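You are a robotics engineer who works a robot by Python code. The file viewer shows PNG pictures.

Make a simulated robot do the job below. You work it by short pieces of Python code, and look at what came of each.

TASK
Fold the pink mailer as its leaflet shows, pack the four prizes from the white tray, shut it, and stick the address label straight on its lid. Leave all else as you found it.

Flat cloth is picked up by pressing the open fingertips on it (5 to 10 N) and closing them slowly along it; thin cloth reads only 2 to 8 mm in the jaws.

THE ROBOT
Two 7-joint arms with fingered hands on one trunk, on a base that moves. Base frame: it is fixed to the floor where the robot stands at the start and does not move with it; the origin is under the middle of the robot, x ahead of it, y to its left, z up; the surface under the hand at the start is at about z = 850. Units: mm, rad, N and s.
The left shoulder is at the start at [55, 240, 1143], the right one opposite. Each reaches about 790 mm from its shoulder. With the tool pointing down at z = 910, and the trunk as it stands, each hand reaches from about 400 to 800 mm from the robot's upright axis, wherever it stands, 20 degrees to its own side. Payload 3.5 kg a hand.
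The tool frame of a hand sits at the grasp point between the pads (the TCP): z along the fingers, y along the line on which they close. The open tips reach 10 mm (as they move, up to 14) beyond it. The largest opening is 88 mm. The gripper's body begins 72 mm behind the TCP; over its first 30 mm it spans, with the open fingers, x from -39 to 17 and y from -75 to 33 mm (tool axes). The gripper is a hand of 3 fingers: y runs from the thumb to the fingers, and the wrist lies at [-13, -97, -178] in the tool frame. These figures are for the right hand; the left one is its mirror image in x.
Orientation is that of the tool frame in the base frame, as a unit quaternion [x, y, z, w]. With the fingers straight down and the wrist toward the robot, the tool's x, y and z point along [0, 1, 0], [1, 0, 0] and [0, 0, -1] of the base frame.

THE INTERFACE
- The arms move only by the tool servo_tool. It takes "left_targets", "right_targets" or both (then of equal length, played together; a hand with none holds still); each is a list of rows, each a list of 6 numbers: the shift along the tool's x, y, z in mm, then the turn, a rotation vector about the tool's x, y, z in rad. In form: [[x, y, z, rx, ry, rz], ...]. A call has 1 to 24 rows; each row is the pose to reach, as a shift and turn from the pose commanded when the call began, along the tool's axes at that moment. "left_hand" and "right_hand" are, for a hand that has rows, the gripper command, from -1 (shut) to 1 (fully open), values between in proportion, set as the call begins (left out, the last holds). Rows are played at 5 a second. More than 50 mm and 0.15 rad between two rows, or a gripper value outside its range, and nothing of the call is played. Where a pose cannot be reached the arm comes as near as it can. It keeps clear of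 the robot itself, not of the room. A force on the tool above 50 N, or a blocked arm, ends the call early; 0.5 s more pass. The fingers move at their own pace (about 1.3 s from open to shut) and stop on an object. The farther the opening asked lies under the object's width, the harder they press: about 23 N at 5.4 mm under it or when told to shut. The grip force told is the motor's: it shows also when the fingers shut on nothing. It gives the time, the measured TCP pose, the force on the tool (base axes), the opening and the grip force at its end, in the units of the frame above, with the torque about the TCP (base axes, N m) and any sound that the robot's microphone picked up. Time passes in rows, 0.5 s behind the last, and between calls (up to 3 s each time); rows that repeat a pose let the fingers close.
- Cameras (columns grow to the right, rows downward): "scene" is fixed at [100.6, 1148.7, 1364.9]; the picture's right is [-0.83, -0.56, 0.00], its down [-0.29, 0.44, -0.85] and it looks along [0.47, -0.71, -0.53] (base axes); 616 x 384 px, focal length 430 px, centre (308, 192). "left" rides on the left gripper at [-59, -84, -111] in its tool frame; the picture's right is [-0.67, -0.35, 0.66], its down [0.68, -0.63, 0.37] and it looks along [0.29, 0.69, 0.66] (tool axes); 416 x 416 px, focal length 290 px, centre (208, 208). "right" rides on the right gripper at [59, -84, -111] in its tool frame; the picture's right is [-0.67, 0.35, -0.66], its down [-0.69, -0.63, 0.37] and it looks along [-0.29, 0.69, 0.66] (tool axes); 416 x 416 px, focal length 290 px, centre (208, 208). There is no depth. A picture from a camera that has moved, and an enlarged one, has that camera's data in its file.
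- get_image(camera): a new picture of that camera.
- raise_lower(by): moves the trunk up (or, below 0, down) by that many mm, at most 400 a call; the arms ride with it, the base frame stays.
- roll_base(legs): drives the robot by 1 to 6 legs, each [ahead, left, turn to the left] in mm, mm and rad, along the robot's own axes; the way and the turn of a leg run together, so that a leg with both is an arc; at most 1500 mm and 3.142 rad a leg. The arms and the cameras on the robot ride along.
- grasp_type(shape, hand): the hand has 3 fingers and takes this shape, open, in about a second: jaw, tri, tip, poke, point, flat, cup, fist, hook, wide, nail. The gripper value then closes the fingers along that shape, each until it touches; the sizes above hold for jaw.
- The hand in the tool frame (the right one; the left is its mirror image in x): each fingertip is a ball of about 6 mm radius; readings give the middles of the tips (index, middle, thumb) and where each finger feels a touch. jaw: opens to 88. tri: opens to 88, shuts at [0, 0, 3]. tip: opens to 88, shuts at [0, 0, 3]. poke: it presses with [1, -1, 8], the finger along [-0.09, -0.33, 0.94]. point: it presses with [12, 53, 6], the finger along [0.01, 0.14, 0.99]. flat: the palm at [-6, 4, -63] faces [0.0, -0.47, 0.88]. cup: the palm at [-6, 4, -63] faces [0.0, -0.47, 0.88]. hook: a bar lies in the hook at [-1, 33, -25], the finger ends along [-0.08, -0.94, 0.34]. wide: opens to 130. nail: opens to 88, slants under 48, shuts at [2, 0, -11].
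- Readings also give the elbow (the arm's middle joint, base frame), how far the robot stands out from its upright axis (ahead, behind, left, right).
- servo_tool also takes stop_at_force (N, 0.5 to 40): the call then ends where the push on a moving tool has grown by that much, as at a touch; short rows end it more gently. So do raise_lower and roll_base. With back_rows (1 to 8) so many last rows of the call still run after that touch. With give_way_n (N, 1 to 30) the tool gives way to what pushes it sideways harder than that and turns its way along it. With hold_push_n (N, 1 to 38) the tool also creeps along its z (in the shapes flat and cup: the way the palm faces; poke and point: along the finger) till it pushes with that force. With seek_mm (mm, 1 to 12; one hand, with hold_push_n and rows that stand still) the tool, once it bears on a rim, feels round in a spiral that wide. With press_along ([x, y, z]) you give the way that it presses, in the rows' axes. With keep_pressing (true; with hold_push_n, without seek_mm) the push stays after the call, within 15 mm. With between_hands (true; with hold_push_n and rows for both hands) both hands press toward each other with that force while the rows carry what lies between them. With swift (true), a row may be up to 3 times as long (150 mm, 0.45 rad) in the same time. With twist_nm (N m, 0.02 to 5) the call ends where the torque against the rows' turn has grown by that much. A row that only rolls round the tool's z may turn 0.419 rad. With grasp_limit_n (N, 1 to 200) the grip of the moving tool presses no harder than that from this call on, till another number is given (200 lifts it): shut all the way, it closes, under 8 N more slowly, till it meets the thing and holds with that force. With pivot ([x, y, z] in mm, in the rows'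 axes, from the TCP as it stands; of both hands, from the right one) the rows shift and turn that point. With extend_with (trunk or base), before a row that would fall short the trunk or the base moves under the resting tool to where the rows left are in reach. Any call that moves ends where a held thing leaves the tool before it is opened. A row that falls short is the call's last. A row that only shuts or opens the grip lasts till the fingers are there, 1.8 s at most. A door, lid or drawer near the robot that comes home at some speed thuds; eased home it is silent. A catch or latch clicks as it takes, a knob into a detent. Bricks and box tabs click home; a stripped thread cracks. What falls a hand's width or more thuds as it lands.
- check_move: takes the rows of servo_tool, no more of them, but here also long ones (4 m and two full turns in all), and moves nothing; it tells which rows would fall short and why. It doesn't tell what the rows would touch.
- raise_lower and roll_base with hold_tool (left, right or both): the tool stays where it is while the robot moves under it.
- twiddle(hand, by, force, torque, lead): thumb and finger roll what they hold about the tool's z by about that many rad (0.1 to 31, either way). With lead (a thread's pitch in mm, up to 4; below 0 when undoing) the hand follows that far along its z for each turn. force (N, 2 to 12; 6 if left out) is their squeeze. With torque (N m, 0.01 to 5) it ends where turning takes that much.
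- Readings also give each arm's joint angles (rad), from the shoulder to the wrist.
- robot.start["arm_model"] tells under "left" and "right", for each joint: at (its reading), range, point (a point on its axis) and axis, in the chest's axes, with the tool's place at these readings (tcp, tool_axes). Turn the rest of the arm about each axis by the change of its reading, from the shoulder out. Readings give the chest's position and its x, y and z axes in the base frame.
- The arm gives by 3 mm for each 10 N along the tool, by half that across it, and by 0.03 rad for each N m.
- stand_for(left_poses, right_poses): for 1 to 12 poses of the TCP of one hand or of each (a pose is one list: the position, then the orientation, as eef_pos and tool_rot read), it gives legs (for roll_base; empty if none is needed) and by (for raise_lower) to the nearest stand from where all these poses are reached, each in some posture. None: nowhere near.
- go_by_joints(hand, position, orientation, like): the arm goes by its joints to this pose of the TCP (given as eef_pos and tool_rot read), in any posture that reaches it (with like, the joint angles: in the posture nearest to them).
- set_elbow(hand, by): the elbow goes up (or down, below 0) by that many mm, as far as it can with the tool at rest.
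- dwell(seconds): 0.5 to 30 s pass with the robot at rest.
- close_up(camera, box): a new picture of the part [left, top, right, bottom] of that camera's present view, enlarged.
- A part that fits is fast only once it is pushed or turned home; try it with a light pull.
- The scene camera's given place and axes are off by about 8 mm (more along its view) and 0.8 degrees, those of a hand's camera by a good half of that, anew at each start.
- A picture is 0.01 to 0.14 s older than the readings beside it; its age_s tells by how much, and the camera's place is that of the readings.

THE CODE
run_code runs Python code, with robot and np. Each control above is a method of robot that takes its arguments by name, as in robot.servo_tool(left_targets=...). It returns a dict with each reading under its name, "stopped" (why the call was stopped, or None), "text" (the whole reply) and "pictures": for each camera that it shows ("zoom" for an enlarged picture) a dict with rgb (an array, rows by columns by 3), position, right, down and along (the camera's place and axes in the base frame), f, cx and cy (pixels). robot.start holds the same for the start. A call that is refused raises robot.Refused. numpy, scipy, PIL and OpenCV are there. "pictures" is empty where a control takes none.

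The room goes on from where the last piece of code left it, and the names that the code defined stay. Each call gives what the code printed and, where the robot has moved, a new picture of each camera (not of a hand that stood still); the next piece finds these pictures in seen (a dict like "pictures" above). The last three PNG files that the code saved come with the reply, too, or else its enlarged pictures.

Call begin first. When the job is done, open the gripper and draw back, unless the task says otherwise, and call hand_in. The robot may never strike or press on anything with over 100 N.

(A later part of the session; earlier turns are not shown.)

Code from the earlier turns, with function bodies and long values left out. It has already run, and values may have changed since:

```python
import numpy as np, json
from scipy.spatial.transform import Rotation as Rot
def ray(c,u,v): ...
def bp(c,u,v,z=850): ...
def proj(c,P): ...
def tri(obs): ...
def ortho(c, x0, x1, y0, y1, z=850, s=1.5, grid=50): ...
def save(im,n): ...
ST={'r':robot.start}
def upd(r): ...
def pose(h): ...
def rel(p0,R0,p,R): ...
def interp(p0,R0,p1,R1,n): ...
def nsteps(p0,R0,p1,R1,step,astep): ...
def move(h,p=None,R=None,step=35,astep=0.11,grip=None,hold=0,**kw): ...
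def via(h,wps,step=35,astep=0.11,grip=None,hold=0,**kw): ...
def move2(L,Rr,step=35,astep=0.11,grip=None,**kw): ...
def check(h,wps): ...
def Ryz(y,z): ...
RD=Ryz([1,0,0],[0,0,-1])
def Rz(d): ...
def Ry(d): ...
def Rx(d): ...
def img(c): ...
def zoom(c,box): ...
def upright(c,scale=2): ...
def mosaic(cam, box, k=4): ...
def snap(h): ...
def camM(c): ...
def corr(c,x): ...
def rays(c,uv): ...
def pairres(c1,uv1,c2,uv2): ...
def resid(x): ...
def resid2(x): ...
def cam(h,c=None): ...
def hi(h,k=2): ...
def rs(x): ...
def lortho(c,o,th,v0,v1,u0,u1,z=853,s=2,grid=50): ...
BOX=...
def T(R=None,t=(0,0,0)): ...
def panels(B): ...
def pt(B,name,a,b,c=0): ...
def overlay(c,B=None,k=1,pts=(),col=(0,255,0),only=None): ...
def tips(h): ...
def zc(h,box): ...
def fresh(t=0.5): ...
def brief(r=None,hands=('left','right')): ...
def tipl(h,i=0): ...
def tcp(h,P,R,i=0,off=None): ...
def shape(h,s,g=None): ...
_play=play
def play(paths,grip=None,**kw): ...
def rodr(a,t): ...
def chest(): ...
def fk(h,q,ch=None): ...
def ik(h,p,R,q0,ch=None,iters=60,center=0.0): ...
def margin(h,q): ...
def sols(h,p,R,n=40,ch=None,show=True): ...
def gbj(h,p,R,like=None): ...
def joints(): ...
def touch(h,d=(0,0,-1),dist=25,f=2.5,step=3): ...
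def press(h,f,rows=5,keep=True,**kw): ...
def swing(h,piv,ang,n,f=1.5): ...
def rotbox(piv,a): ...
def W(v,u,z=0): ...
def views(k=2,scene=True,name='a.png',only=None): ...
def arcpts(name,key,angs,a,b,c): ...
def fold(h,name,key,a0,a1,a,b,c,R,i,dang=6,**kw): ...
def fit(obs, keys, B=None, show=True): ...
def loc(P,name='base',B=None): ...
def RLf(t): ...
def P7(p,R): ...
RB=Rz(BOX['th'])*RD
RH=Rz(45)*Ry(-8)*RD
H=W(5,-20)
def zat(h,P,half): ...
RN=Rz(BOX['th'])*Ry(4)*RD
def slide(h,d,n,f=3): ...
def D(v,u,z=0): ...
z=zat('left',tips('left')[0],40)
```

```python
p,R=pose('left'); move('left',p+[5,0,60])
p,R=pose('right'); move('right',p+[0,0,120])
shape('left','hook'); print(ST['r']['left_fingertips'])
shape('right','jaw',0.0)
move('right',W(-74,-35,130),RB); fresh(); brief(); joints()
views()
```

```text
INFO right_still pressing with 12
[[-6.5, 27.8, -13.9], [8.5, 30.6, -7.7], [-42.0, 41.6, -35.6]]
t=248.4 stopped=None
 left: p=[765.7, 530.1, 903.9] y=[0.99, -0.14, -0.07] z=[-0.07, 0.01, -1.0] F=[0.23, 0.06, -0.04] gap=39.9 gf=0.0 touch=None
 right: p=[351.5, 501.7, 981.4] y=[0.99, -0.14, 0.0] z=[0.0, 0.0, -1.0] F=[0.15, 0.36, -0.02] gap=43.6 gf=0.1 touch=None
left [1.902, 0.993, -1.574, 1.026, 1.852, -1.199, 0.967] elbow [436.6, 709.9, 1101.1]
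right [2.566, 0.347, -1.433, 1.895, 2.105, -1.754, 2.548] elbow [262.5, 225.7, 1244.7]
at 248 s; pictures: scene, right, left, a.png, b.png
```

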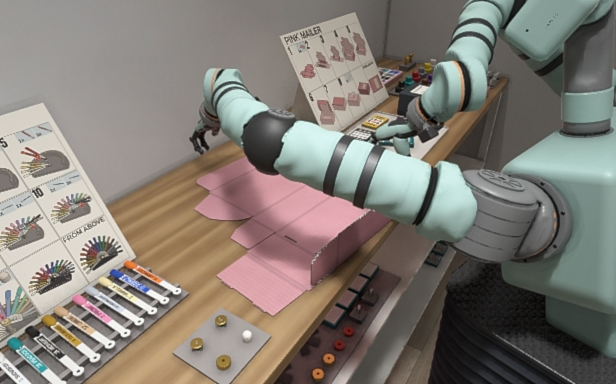

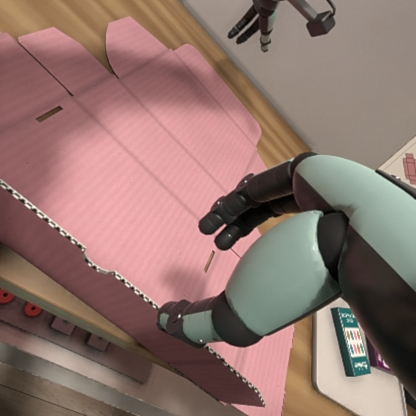

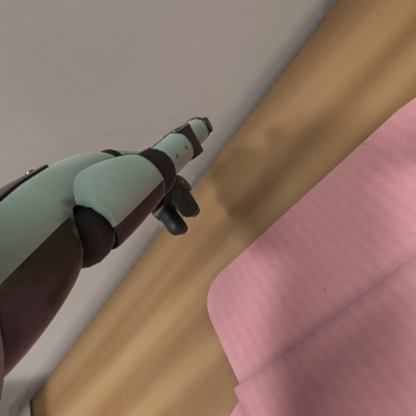

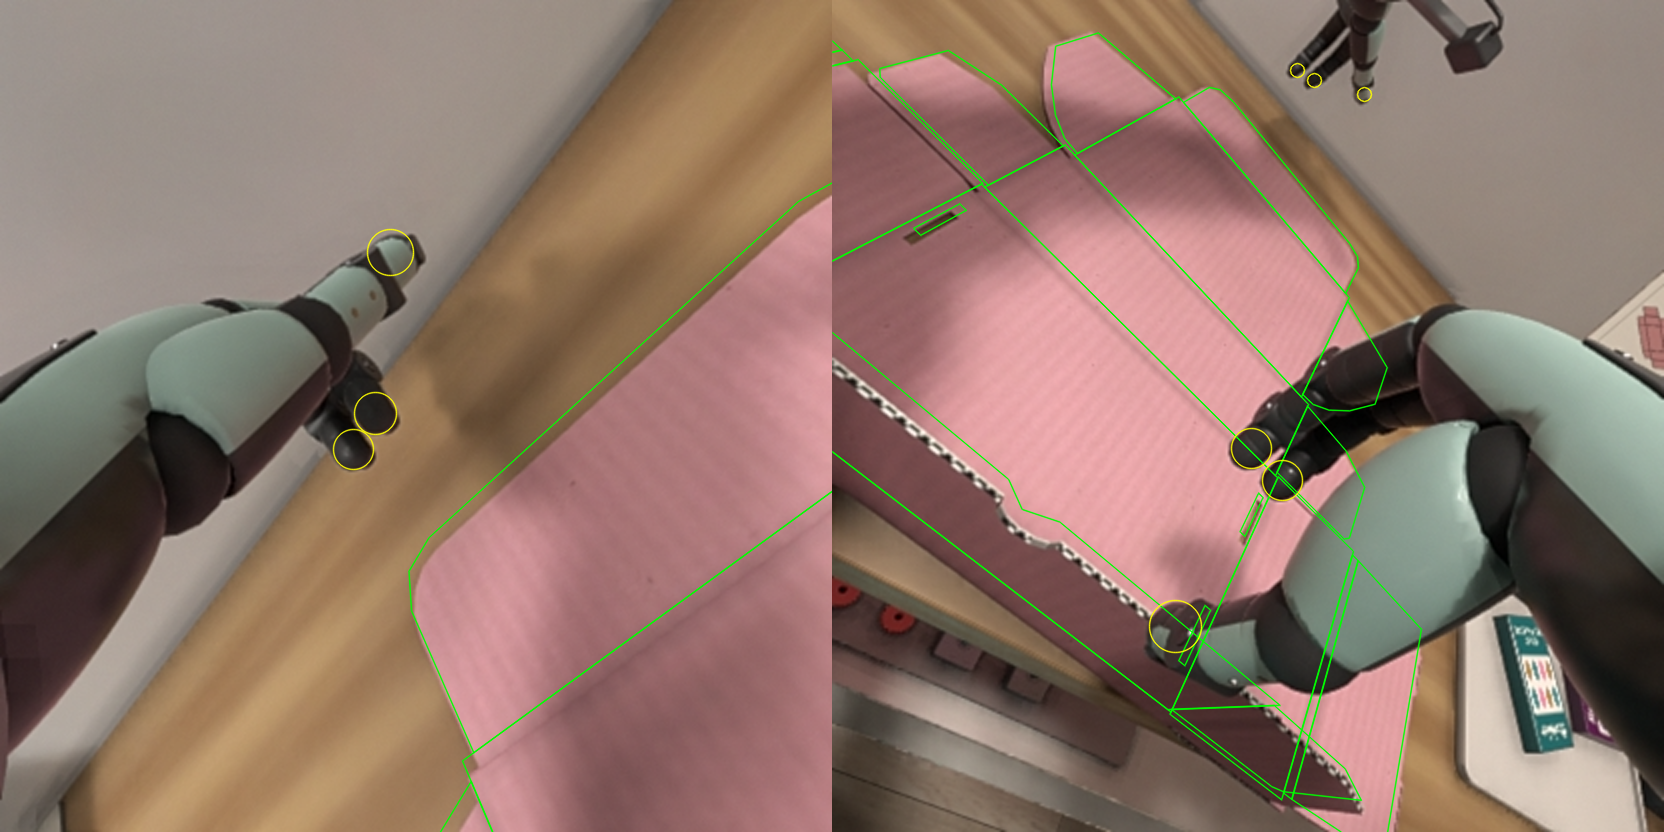

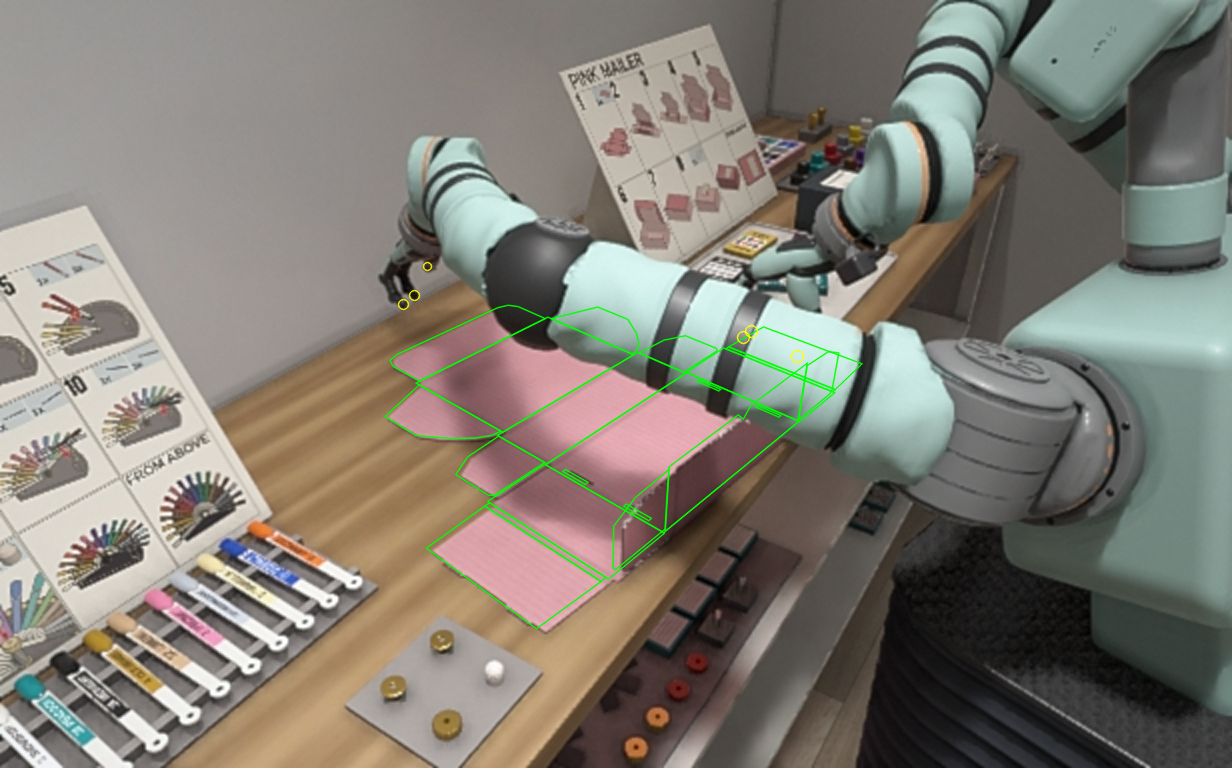

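```python
cs,cl,cr=cam('scene'),cam('left'),cam('right')
fit([(cs,2,'iL',(70.5,-68),(433,551)),(cs,2,'iL',(70.5,68),(545,631)),(cl,2,'lid',(144,105),(469,770)),(cr,2,'front',(73,-10),(1001-832,497)),(cr,2,'front',(73,10),(1060-832,547)),(cr,2,'base',(39,109),(931-832,227))],['x','y','th','front'])
RB=Rz(BOX['th'])*RD
via('left',[(tcp('left',W(378,20,40),RB,1),RB),(tcp('left',W(378,20,9),RB,1),RB)],step=15)
G=pt(BOX,'front',60,35,0)
move('right',G,RB,step=15); fresh()
move('right',grip=-1,hold=7,grasp_limit_n=12); fresh(); brief(); print(tips('left'))
```

```text
{'x': np.float64(426.3), 'y': np.float64(524.8), 'th': np.float64(-7.6), 'front': np.float64(87.7)} res [-0.4 -0.4 -0.1 -0.1  0.3  2.5  0.6  0.9 -1.3 -1.3  2.6 -0.2]
t=255.9 stopped=None
 left: p=[773.9, 490.7, 855.6] y=[0.99, -0.14, 0.0] z=[0.0, 0.0, -1.0] F=[-0.2, -0.42, -0.06] gap=39.9 gf=0.2 touch=None
 right: p=[349.8, 502.0, 911.8] y=[0.99, -0.13, -0.0] z=[-0.0, -0.01, -1.0] F=[0.04, -0.27, -0.13] gap=0.0 gf=12.2 touch=[[5.1, -0.8, 2.8], [-10.0, -1.2, 2.7], [0.2, -4.0, 2.8]]
[[800.5 480.4 869.6]
 [805.3 494.9 863.4]
 [809.1 443.3 891.3]]
at 256 s; pictures: scene, right, left
```

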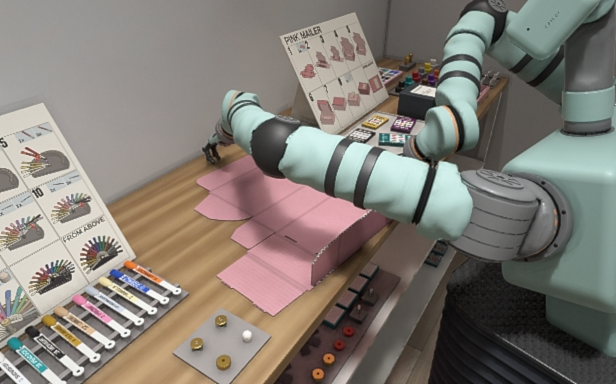

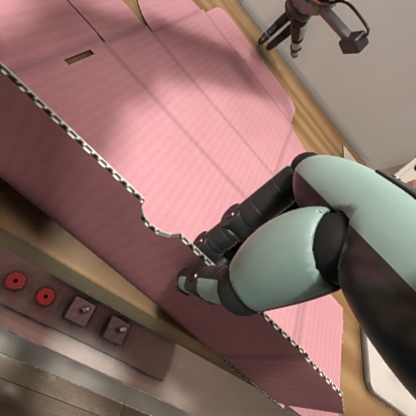

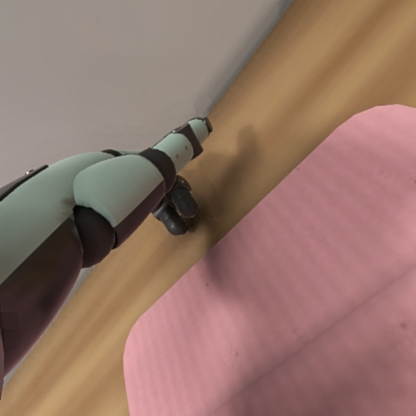

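```python
def about(p,R,c,axis,ang,frac=1.0):
    Q=Rot.from_rotvec(np.radians(ang)*np.asarray(axis)); Qf=Rot.from_rotvec(np.radians(ang*frac)*np.asarray(axis))
    return c+Q.apply(p-c),Qf*R
fresh(); pG,RG=pose('right'); cG=W(-74,-35,-1); ax=D(0,-1)
pp=[about(pG,RG,cG,ax,a,0.4) for a in np.linspace(0,28,11)[1:]]
print(pp[-1][0],check('right',[pp[4],pp[-1]]))
r=play({'right':pp},hold_push_n=4); fresh(); brief()
```

```text
[321.4 505.8 905.2] right hand would fall short: row 2 (row 2: the arm would meet the robot's body; short by 17.0 mm and 0.105 rad; the last pose is in reach with the trunk moved by 50.0 mm; with extend_with the robot looks for a place from which the rows are in reach)
right fingertips at the last pose, as now bent (base frame): [[321.0, 508.0, 903.0], [320.0, 493.0, 904.0], [311.0, 505.0, 901.0]]
  INFO right hand out of reach, approached as far as the arm can row 6 (row 6: the arm would meet the robot's body; short by 2.0 mm and 0.017 rad)
t=258.9 stopped=None
 left: p=[773.7, 490.6, 855.7] y=[0.99, -0.14, 0.0] z=[0.0, 0.0, -1.0] F=[-0.03, -0.58, 0.06] gap=39.9 gf=0.1 touch=None
 right: p=[334.6, 502.9, 910.3] y=[0.99, -0.13, 0.1] z=[0.1, -0.02, -1.0] F=[0.68, -0.8, 3.72] gap=0.0 gf=11.6 touch=[[5.2, -1.2, 4.1], [-9.6, -1.2, 2.8], [0.3, -4.5, 2.5]]
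at 259 s; pictures: scene, right
```

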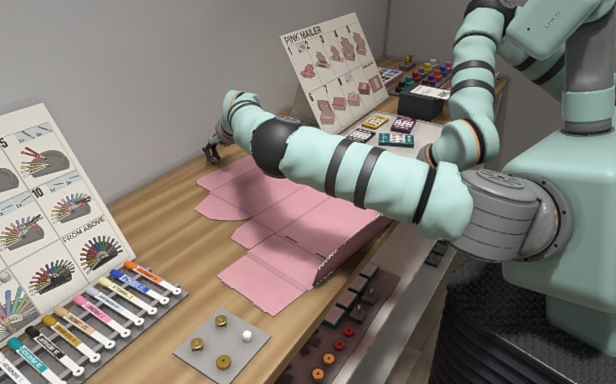

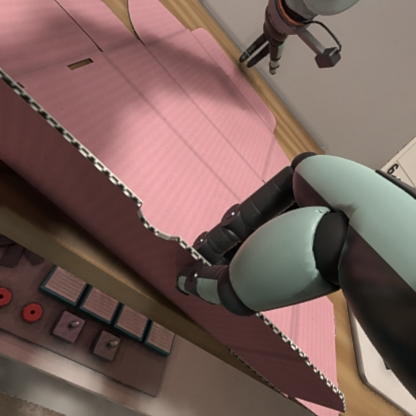

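```python
p,R=pose('right')
pp=[]
for t in np.linspace(0,1,8)[1:]:
    q,_=about(p,R,cG,ax,14*t); _,Rr=about(p,R,cG,ax,-6*t); pp.append((q,Rr))
print(check('right',[pp[3],pp[-1]]))
r=play({'right':pp},hold_push_n=4); fresh(); brief()
z=zat('scene',W(300,50,10),45); save(overlay(z,k=2,pts=tips('left')),'c.png')
```

```text
every row is in reach
right fingertips at the last pose, as now bent (base frame): [[323.0, 510.0, 901.0], [322.0, 496.0, 902.0], [312.0, 506.0, 901.0]]
t=261.1 stopped=None
 left: p=[773.8, 490.6, 855.6] y=[0.99, -0.14, 0.0] z=[0.0, 0.0, -1.0] F=[0.19, -0.33, -0.19] gap=39.9 gf=0.1 touch=None
 right: p=[320.7, 505.4, 907.8] y=[0.99, -0.13, 0.0] z=[0.0, -0.0, -1.0] F=[2.3, -0.4, 4.87] gap=0.0 gf=12.2 touch=[[6.1, -1.3, 3.8], [-11.1, 0.1, 7.1], [1.1, -7.9, -3.8]]
at 261 s; pictures: scene, right, c.png
```

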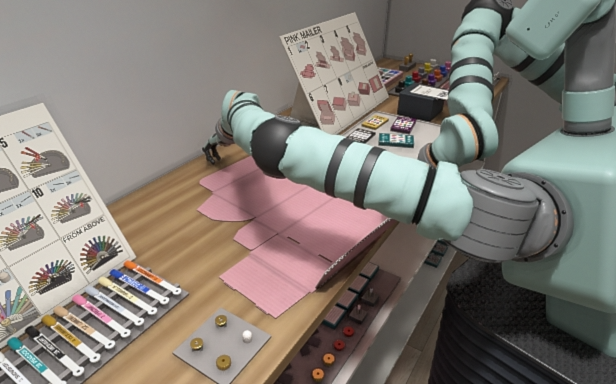

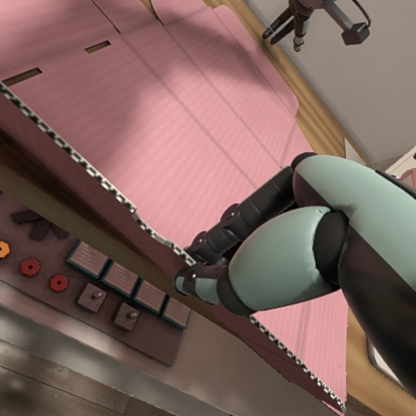

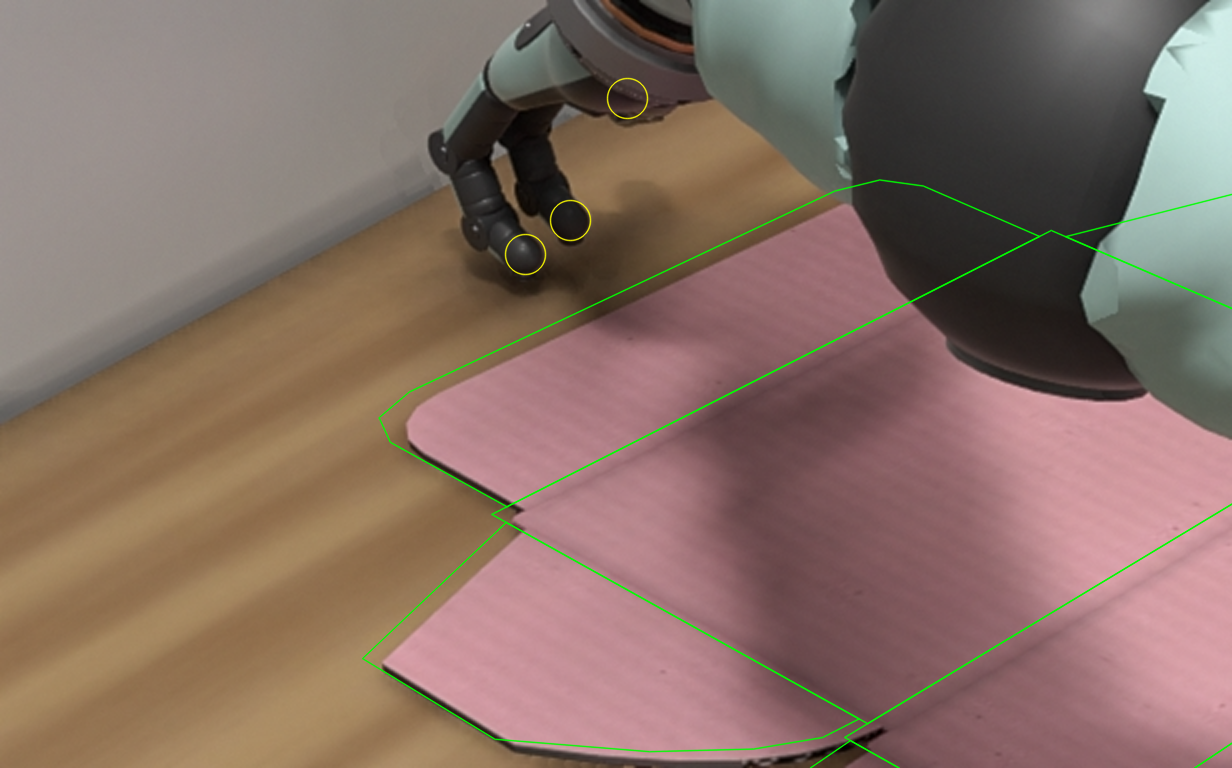

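```python
BOX['o'][:2]+=D(-7,0)[:2]
G=pt(BOX,'front',60,35,0)
move('right',G+[0,0,0.5],RB,step=4); fresh(); brief(hands=['right'])
def roll_world(dx,dy,dth=0,**kw):
    hd=ST['r']['robot x, y, heading'][2]; a=Rz(-np.degrees(hd)).apply([dx,dy,0])
    r=upd(robot.roll_base(legs=[[float(a[0]),float(a[1]),float(dth)]],**kw)); print('  roll',r['stopped'],r['robot x, y, heading']); return fresh()
p0=pose('right')[0]
roll_world(-68,0); brief()
BOX['o'][:2]+=(pose('right')[0]-p0)[:2]
views()
```

```text
t=263.1 stopped=None
 right: p=[339.1, 501.6, 911.2] y=[0.99, -0.13, -0.01] z=[-0.01, 0.0, -1.0] F=[-0.69, 1.73, 4.18] gap=0.0 gf=11.9 touch=[[5.0, -2.5, 2.9], [-8.9, -2.4, 1.8], [0.4, -5.0, 2.2]]
  roll None [-88.6, 452.2, -0.258]
t=265.3 stopped=None
 left: p=[707.7, 490.9, 854.0] y=[0.99, -0.14, 0.0] z=[0.0, 0.0, -1.0] F=[0.24, 0.13, -0.24] gap=39.9 gf=0.1 touch=None
 right: p=[271.9, 500.2, 909.6] y=[0.99, -0.13, -0.01] z=[-0.01, 0.0, -1.0] F=[-0.08, -0.12, 1.32] gap=0.0 gf=12.1 touch=[[5.0, -2.0, 2.8], [-10.2, -2.4, 2.2], [1.3, -4.9, 3.6]]
at 265 s; pictures: scene, right, left, a.png, b.png
```

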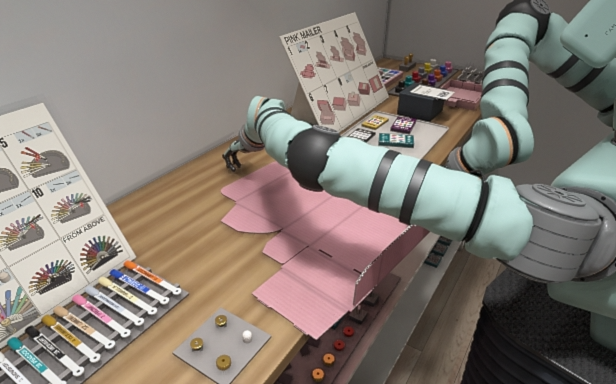

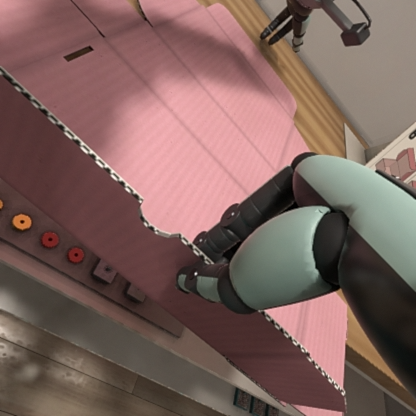

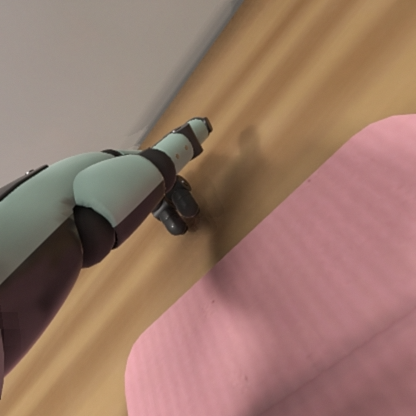

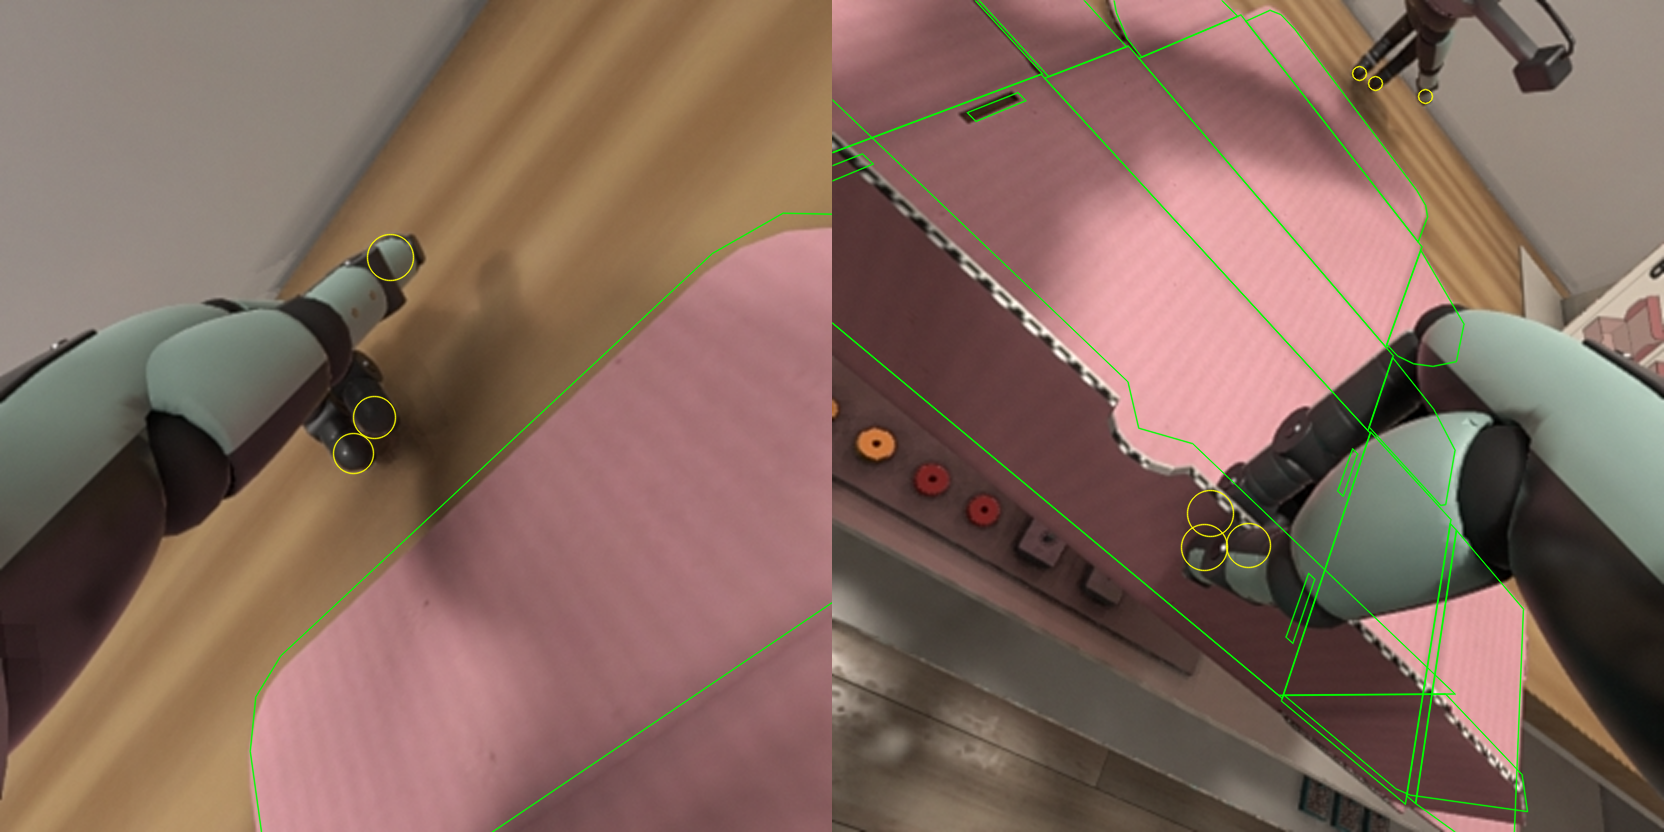

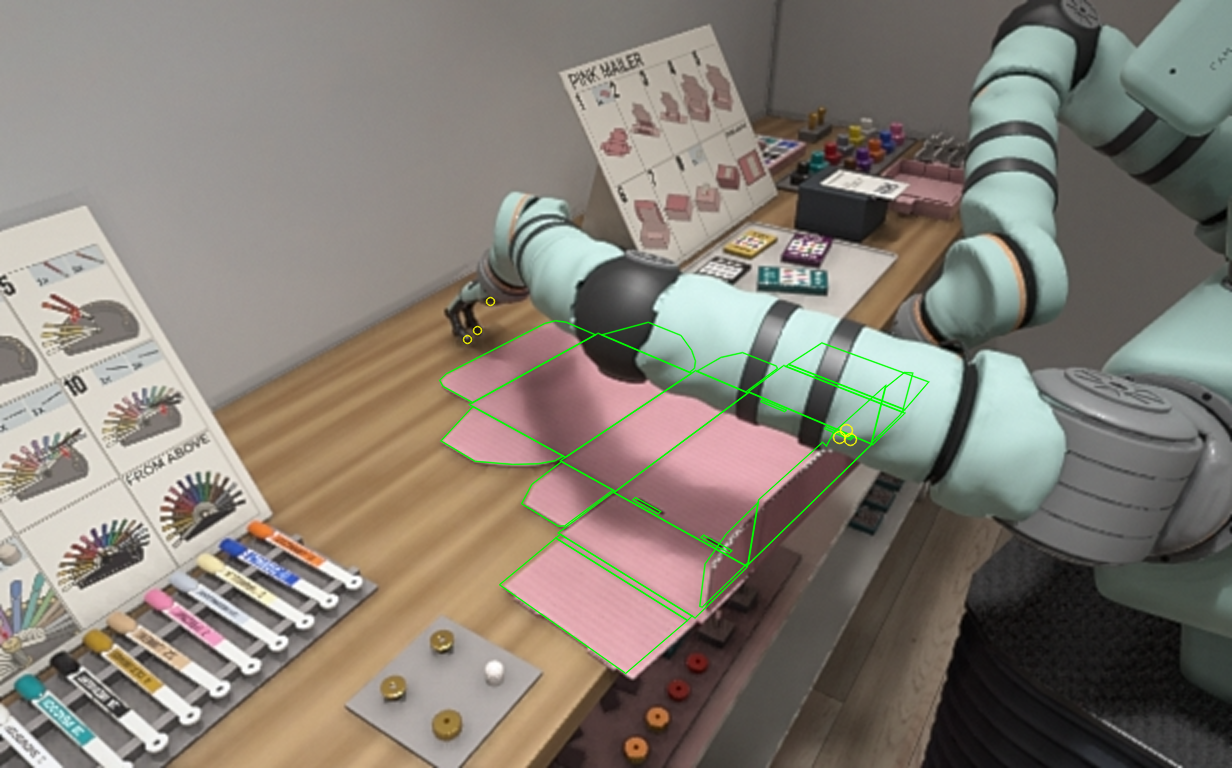

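```python
fresh(); pG,RG=pose('right'); cE=np.array([338,pG[1],850.])
pp=[about(pG,RG,cE,[0,-1,0],a,0.0) for a in np.linspace(0,15,9)[1:]]
print(pp[-1][0],check('right',[pp[4],pp[-1]]))
r=play({'right':pp}); fresh(); brief()
z=zat('scene',W(250,50,10),55); save(overlay(z,k=2,pts=tips('left')),'c.png')
```

```text
[258.7 500.2 890.5] every row is in reach
right fingertips at the last pose, as now bent (base frame): [[261.0, 505.0, 888.0], [259.0, 491.0, 889.0], [252.0, 502.0, 888.0]]
t=268.3 stopped=None
 left: p=[708.0, 491.0, 855.7] y=[0.99, -0.14, 0.0] z=[0.0, 0.0, -1.0] F=[0.37, 0.02, -0.1] gap=39.9 gf=0.0 touch=None
 right: p=[258.2, 499.1, 892.5] y=[0.99, -0.13, -0.01] z=[-0.01, 0.0, -1.0] F=[0.16, 0.26, 2.46] gap=0.0 gf=12.2 touch=[[5.8, -1.9, 3.9], [-8.6, -1.1, 2.8], [0.4, -4.8, 0.0]]
at 268 s; pictures: scene, right, c.png
```

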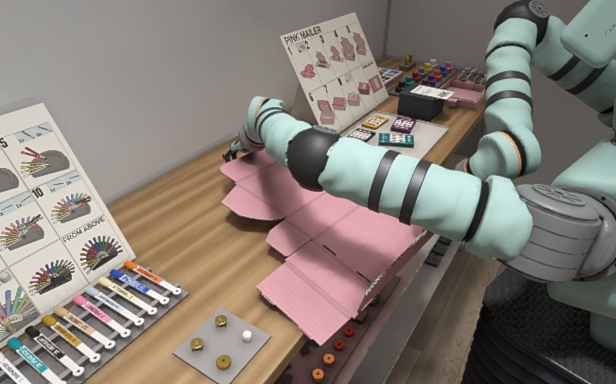

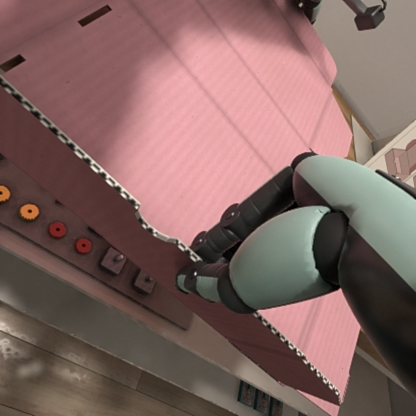

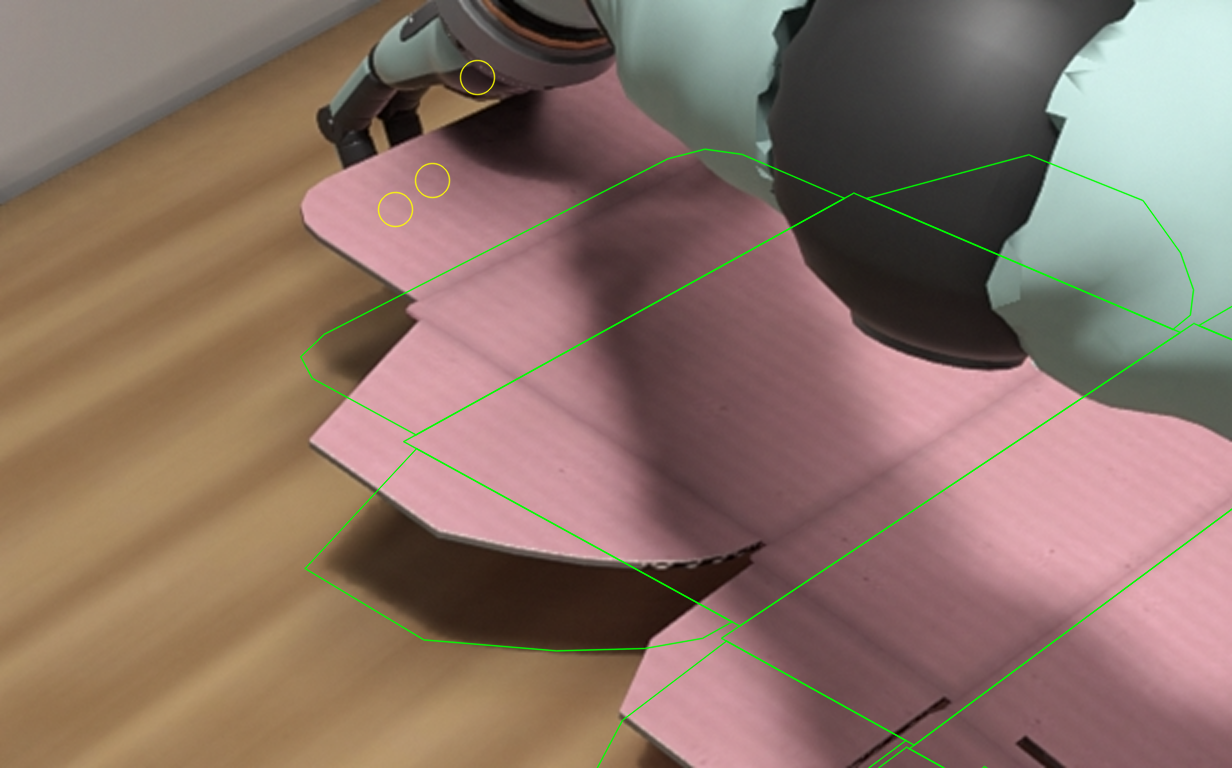

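```python
print(loc(tips('left')[1]))
p,R=pose('left'); move('left',p+D(-40,0,10),step=8); fresh(); brief(hands=['left']); print(loc(tips('left')[1]))
pp=[about(pG,RG,cE,[0,-1,0],a,0.0) for a in np.linspace(15,0,9)[1:]]
pp[-1]=(pp[-1][0]+[0,0,1.5],pp[-1][1])
r=play({'right':pp}); fresh(); brief()
z=zat('scene',W(330,20,30),40); save(overlay(z,k=2,pts=tips('left')),'c.png')
```

```text
[387.7  22.4  11.5]
t=271.0 stopped=None
 left: p=[666.5, 493.6, 866.7] y=[0.99, -0.14, 0.0] z=[0.0, -0.0, -1.0] F=[0.7, 0.27, 0.07] gap=39.9 gf=0.0 touch=[None, None, [-38.7, 30.3, -33.1]]
[346.2  19.5  22.5]
t=273.6 stopped=None
 left: p=[666.7, 493.5, 866.5] y=[0.99, -0.14, 0.0] z=[0.0, 0.0, -1.0] F=[1.01, -0.23, -0.23] gap=39.8 gf=0.1 touch=[[-7.1, 36.3, -21.7], None, None]
 right: p=[273.9, 500.2, 910.6] y=[0.99, -0.13, -0.01] z=[-0.01, 0.0, -1.0] F=[-0.78, -0.06, -0.02] gap=0.0 gf=11.9 touch=[[5.0, -1.3, 2.6], [-8.9, -1.0, 2.5], [0.8, -3.7, 2.9]]
at 274 s; pictures: scene, right, left, c.png
```

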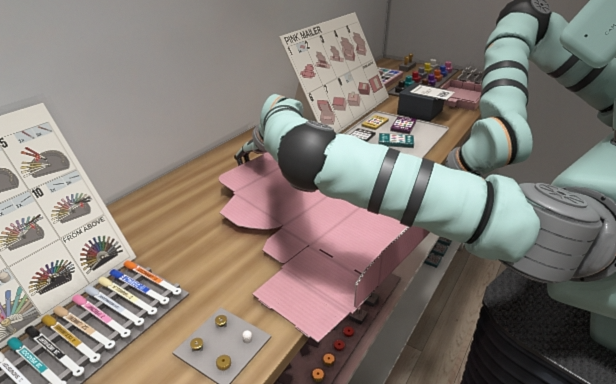

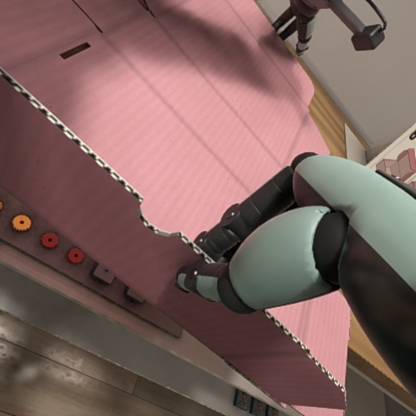

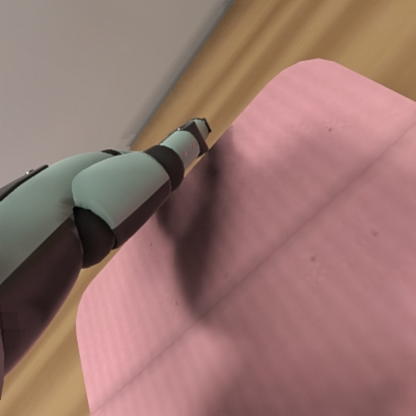

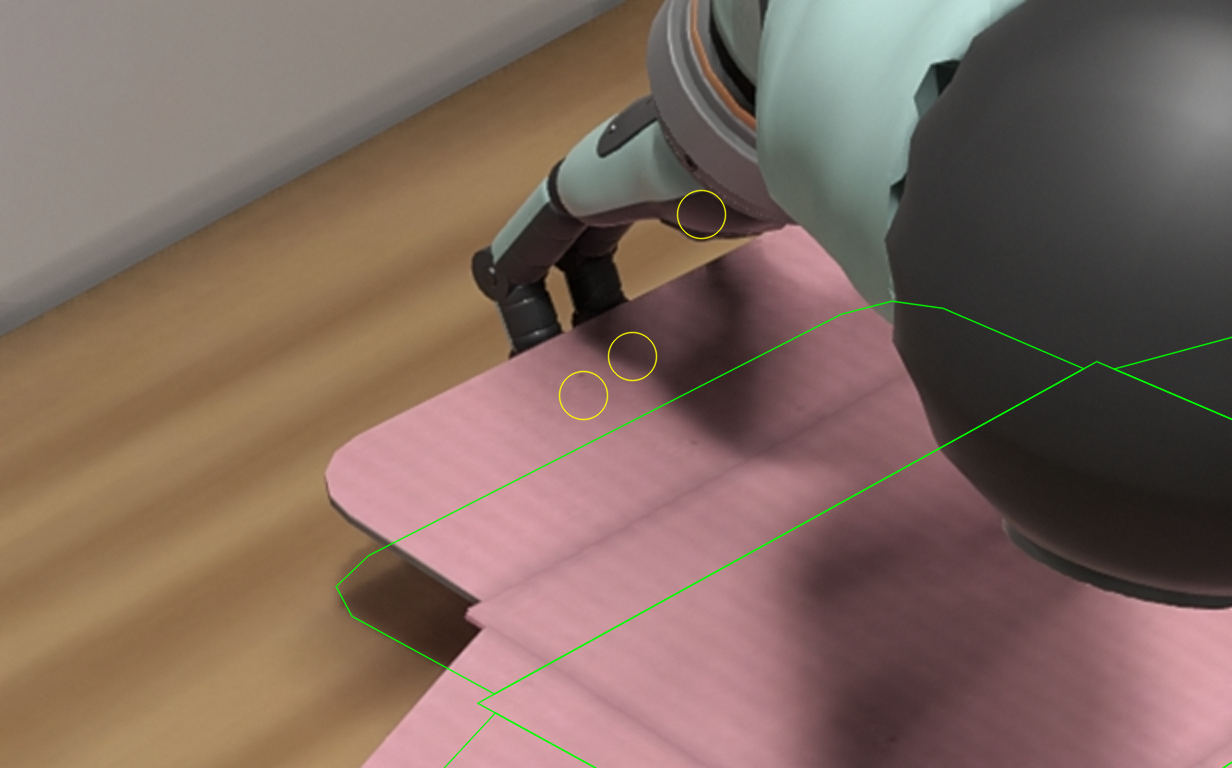

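```python
p0=pose('right')[0]
roll_world(80,0); brief()
BOX['o'][:2]+=(pose('right')[0]-p0)[:2]
move('right',grip=0.0,hold=4)
p,R=pose('right'); move('right',p+[10,0,70]); fresh()
BOX['back']=6
views()
```

```text
roll None [-5.2, 447.9, -0.259]
t=275.9 stopped=None
 left: p=[748.8, 493.1, 864.9] y=[0.99, -0.14, 0.0] z=[0.0, 0.0, -1.0] F=[-0.1, 0.08, -0.6] gap=39.9 gf=0.1 touch=[[-6.5, 31.8, -21.4], None, None]
 right: p=[353.3, 499.1, 910.4] y=[0.99, -0.13, -0.01] z=[-0.01, 0.0, -1.0] F=[-0.86, -0.41, 2.39] gap=0.0 gf=11.9 touch=[[5.1, -0.8, 0.8], [-8.4, -1.5, 2.0], [0.7, -4.3, 2.6]]
at 280 s; pictures: scene, right, left, a.png, b.png
```

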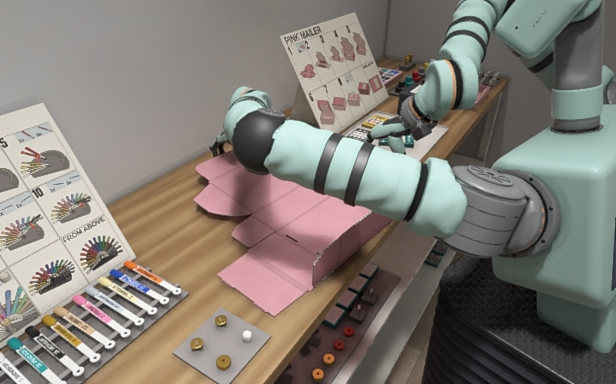

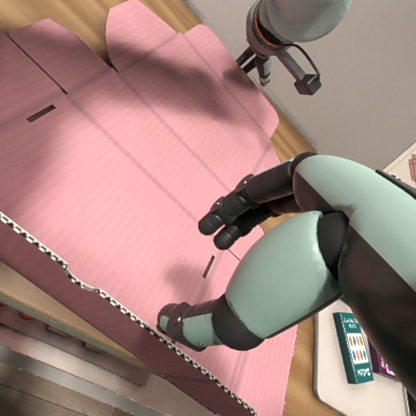

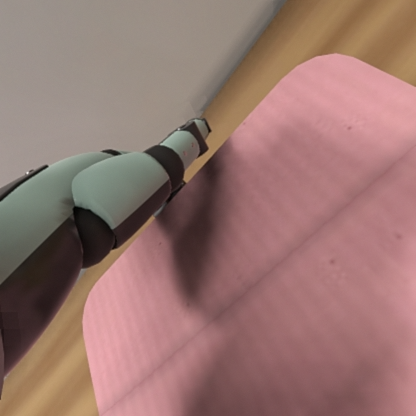

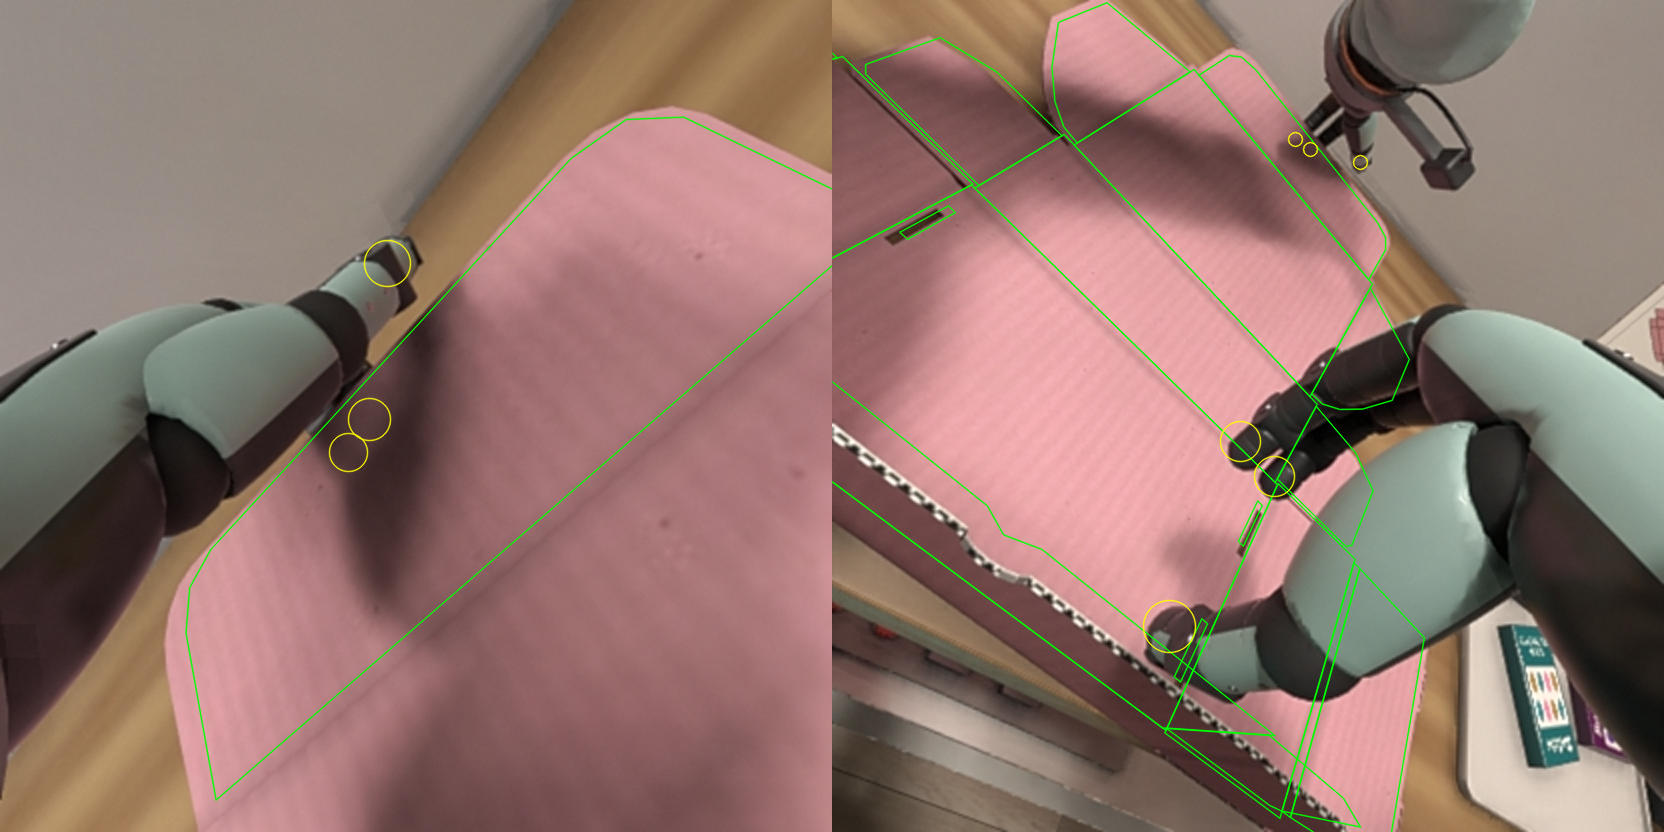

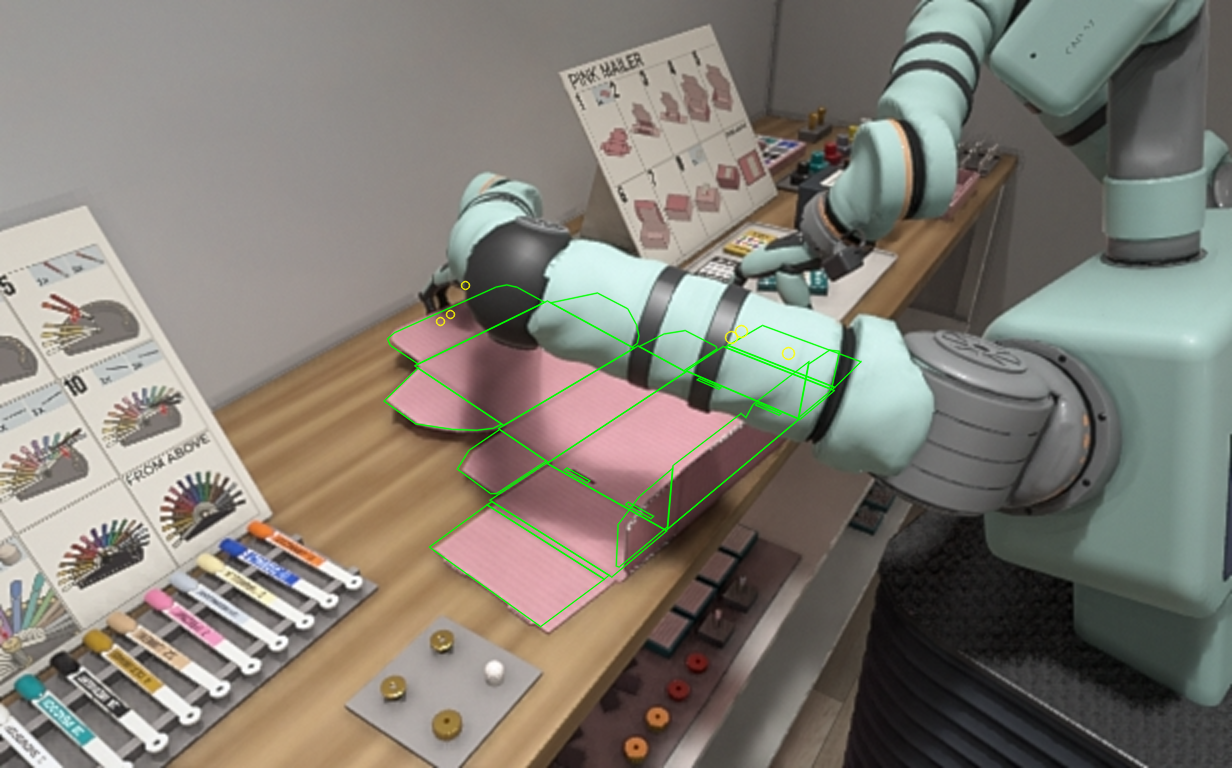

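```python
cs,cl,cr=cam('scene'),cam('left'),cam('right')
fit([(cs,2,'iL',(70.5,-68),(438,551)),(cs,2,'iL',(70.5,68),(549,632)),(cr,2,'front',(73,-10),(964-832,532)),(cr,2,'front',(73,10),(1028-832,581)),(cr,2,'base',(39,109),(915-832,226)),(cr,2,'base',(39,-109),(1249-832,533)),(cr,2,'wingL',(63,-115),(1107-832,0)),(cl,2,'tuck',(68,-80),(628,117))],['x','y','th','front','back'])
RB=Rz(BOX['th'])*RD
shape('right','jaw',1.0)
RH2=Rz(BOX['th']+28)*Ry(-0.8)*RD
via('right',[(W(-20,-228,135),RH2),(W(0,-228,28),RH2)])
touch('right'); press('right',16); fresh(); brief(); joints()
print([loc(t) for t in tips('right')])
print(loc(tips('left')[0],'tuck'))
```

```text
{'x': np.float64(420.5), 'y': np.float64(523.3), 'th': np.float64(-8.2), 'front': np.float64(88.8), 'back': np.float64(8.4)} res [-0.5 -0.7 -0.1 -0.4  0.5  0.3 -1.4 -0.8  0.4  3.6 -2.1  4.9  1.5  0.3 -7.4  1.4]
  touch right [432.6 319.5 859.2] [0.4, 0.6, 1.1] [None, [-8.8, 52.3, 9.4], None]
t=291.5 stopped=None
 left: p=[746.2, 492.3, 867.4] y=[0.99, -0.14, 0.0] z=[0.0, 0.0, -1.0] F=[0.95, 0.16, -0.64] gap=40.0 gf=0.0 touch=[[-7.2, 30.1, -21.3], None, None]
 right: p=[389.5, 298.4, 859.9] y=[0.94, 0.33, 0.03] z=[0.03, 0.01, -1.0] F=[-0.62, -1.11, 16.33] gap=86.9 gf=0.0 touch=[None, [-8.1, 53.3, 9.4], [0.8, -51.0, 5.7]]
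 right_still pressing with: 16
left [1.895, 1.021, -1.672, 1.309, 1.593, -1.07, 1.29] elbow [452.6, 717.9, 1102.0]
right [1.698, 1.037, -1.316, 2.438, 1.332, -1.477, 1.744] elbow [245.7, -29.4, 1067.4]
[array([  41.7, -200.5,    6.3]), array([  49.7, -211.1,    6.5]), array([ -42.8, -249.9,    4.7])]
[ 65.6   8.8 -12.2]
at 292 s; pictures: scene, right
```

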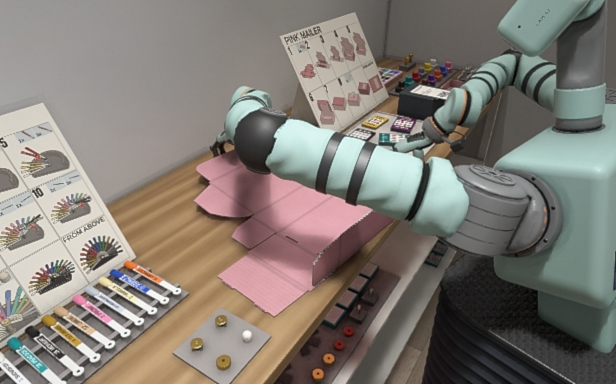

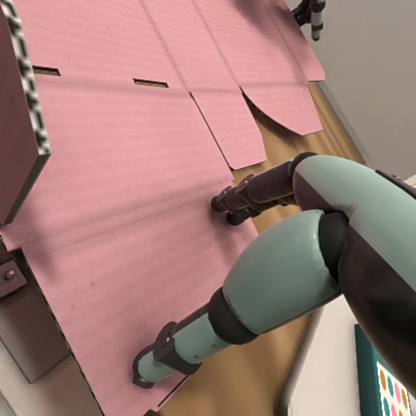

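```python
def lidstate(phi,m=None):
    B=dict(BOX); m=min(1,phi/35) if m is None else m
    B['back']=phi;B['lid']=27*m;B['tuck']=9*m; return B
RK=Rz(BOX['th'])*Ry(14)*RD
def hookpose(phi,a=56,R=None,m=None):
    R=R or RK; return tcp('left',pt(lidstate(phi,m),'tuck',a,9,-8.5),R,0),R
p,R=pose('left'); move('left',p+D(-7,0,3),step=4)
print(check('left',[hookpose(t) for t in (10,20,35,50,70,90,110,125)]))
def hookgo(a0,a1,da=3,**kw):
    fresh(); n=int(np.ceil(abs(a1-a0)/da)); ph=np.linspace(a0,a1,n+1)[1:]
    r=via('left',[hookpose(t,**kw) for t in ph],step=25); r=fresh()
    BOX.update(lidstate(a1,kw.get('m'))); print(a1,'F',r['left_mean force'],r.get('left_touch'),'hold',r['right_mean force'])
hookgo(6,15); hookgo(15,25); hookgo(25,35); hookgo(35,45)
views()
```

```text
INFO right_still pressing with 16
left hand would fall short: row 7, 8 (row 7: joint 4, 5 at its end (1 is at the shoulder); short by 25.0 mm and 0.0 rad; the last pose is in reach with the trunk moved by -50.0 mm; with extend_with the robot looks for a place from which the rows are in reach)
left fingertips at the last pose, as now bent (base frame): [[278.0, 553.0, 1006.0], [282.0, 567.0, 999.0], [290.0, 516.0, 1023.0]]
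  INFO right_still pressing with 16
15 F [-0.14, -0.42, -0.65] [[-6.5, 23.9, -17.1], None, None] hold [-2.59, -1.66, 16.93]
  INFO right_still pressing with 16
25 F [1.4, 0.68, -0.32] [[-6.7, 24.3, -16.7], None, None] hold [-1.45, -0.52, 15.93]
  INFO right_still pressing with 16
35 F [0.73, 0.01, -0.82] [[-7.6, 24.4, -15.0], None, None] hold [-2.48, 0.28, 16.19]
  INFO right_still pressing with 16
45 F [1.64, 0.36, -0.12] [[-7.1, 23.3, -14.7], None, None] hold [-2.84, -0.33, 16.12]
at 306 s; pictures: scene, right, left, a.png, b.png
```

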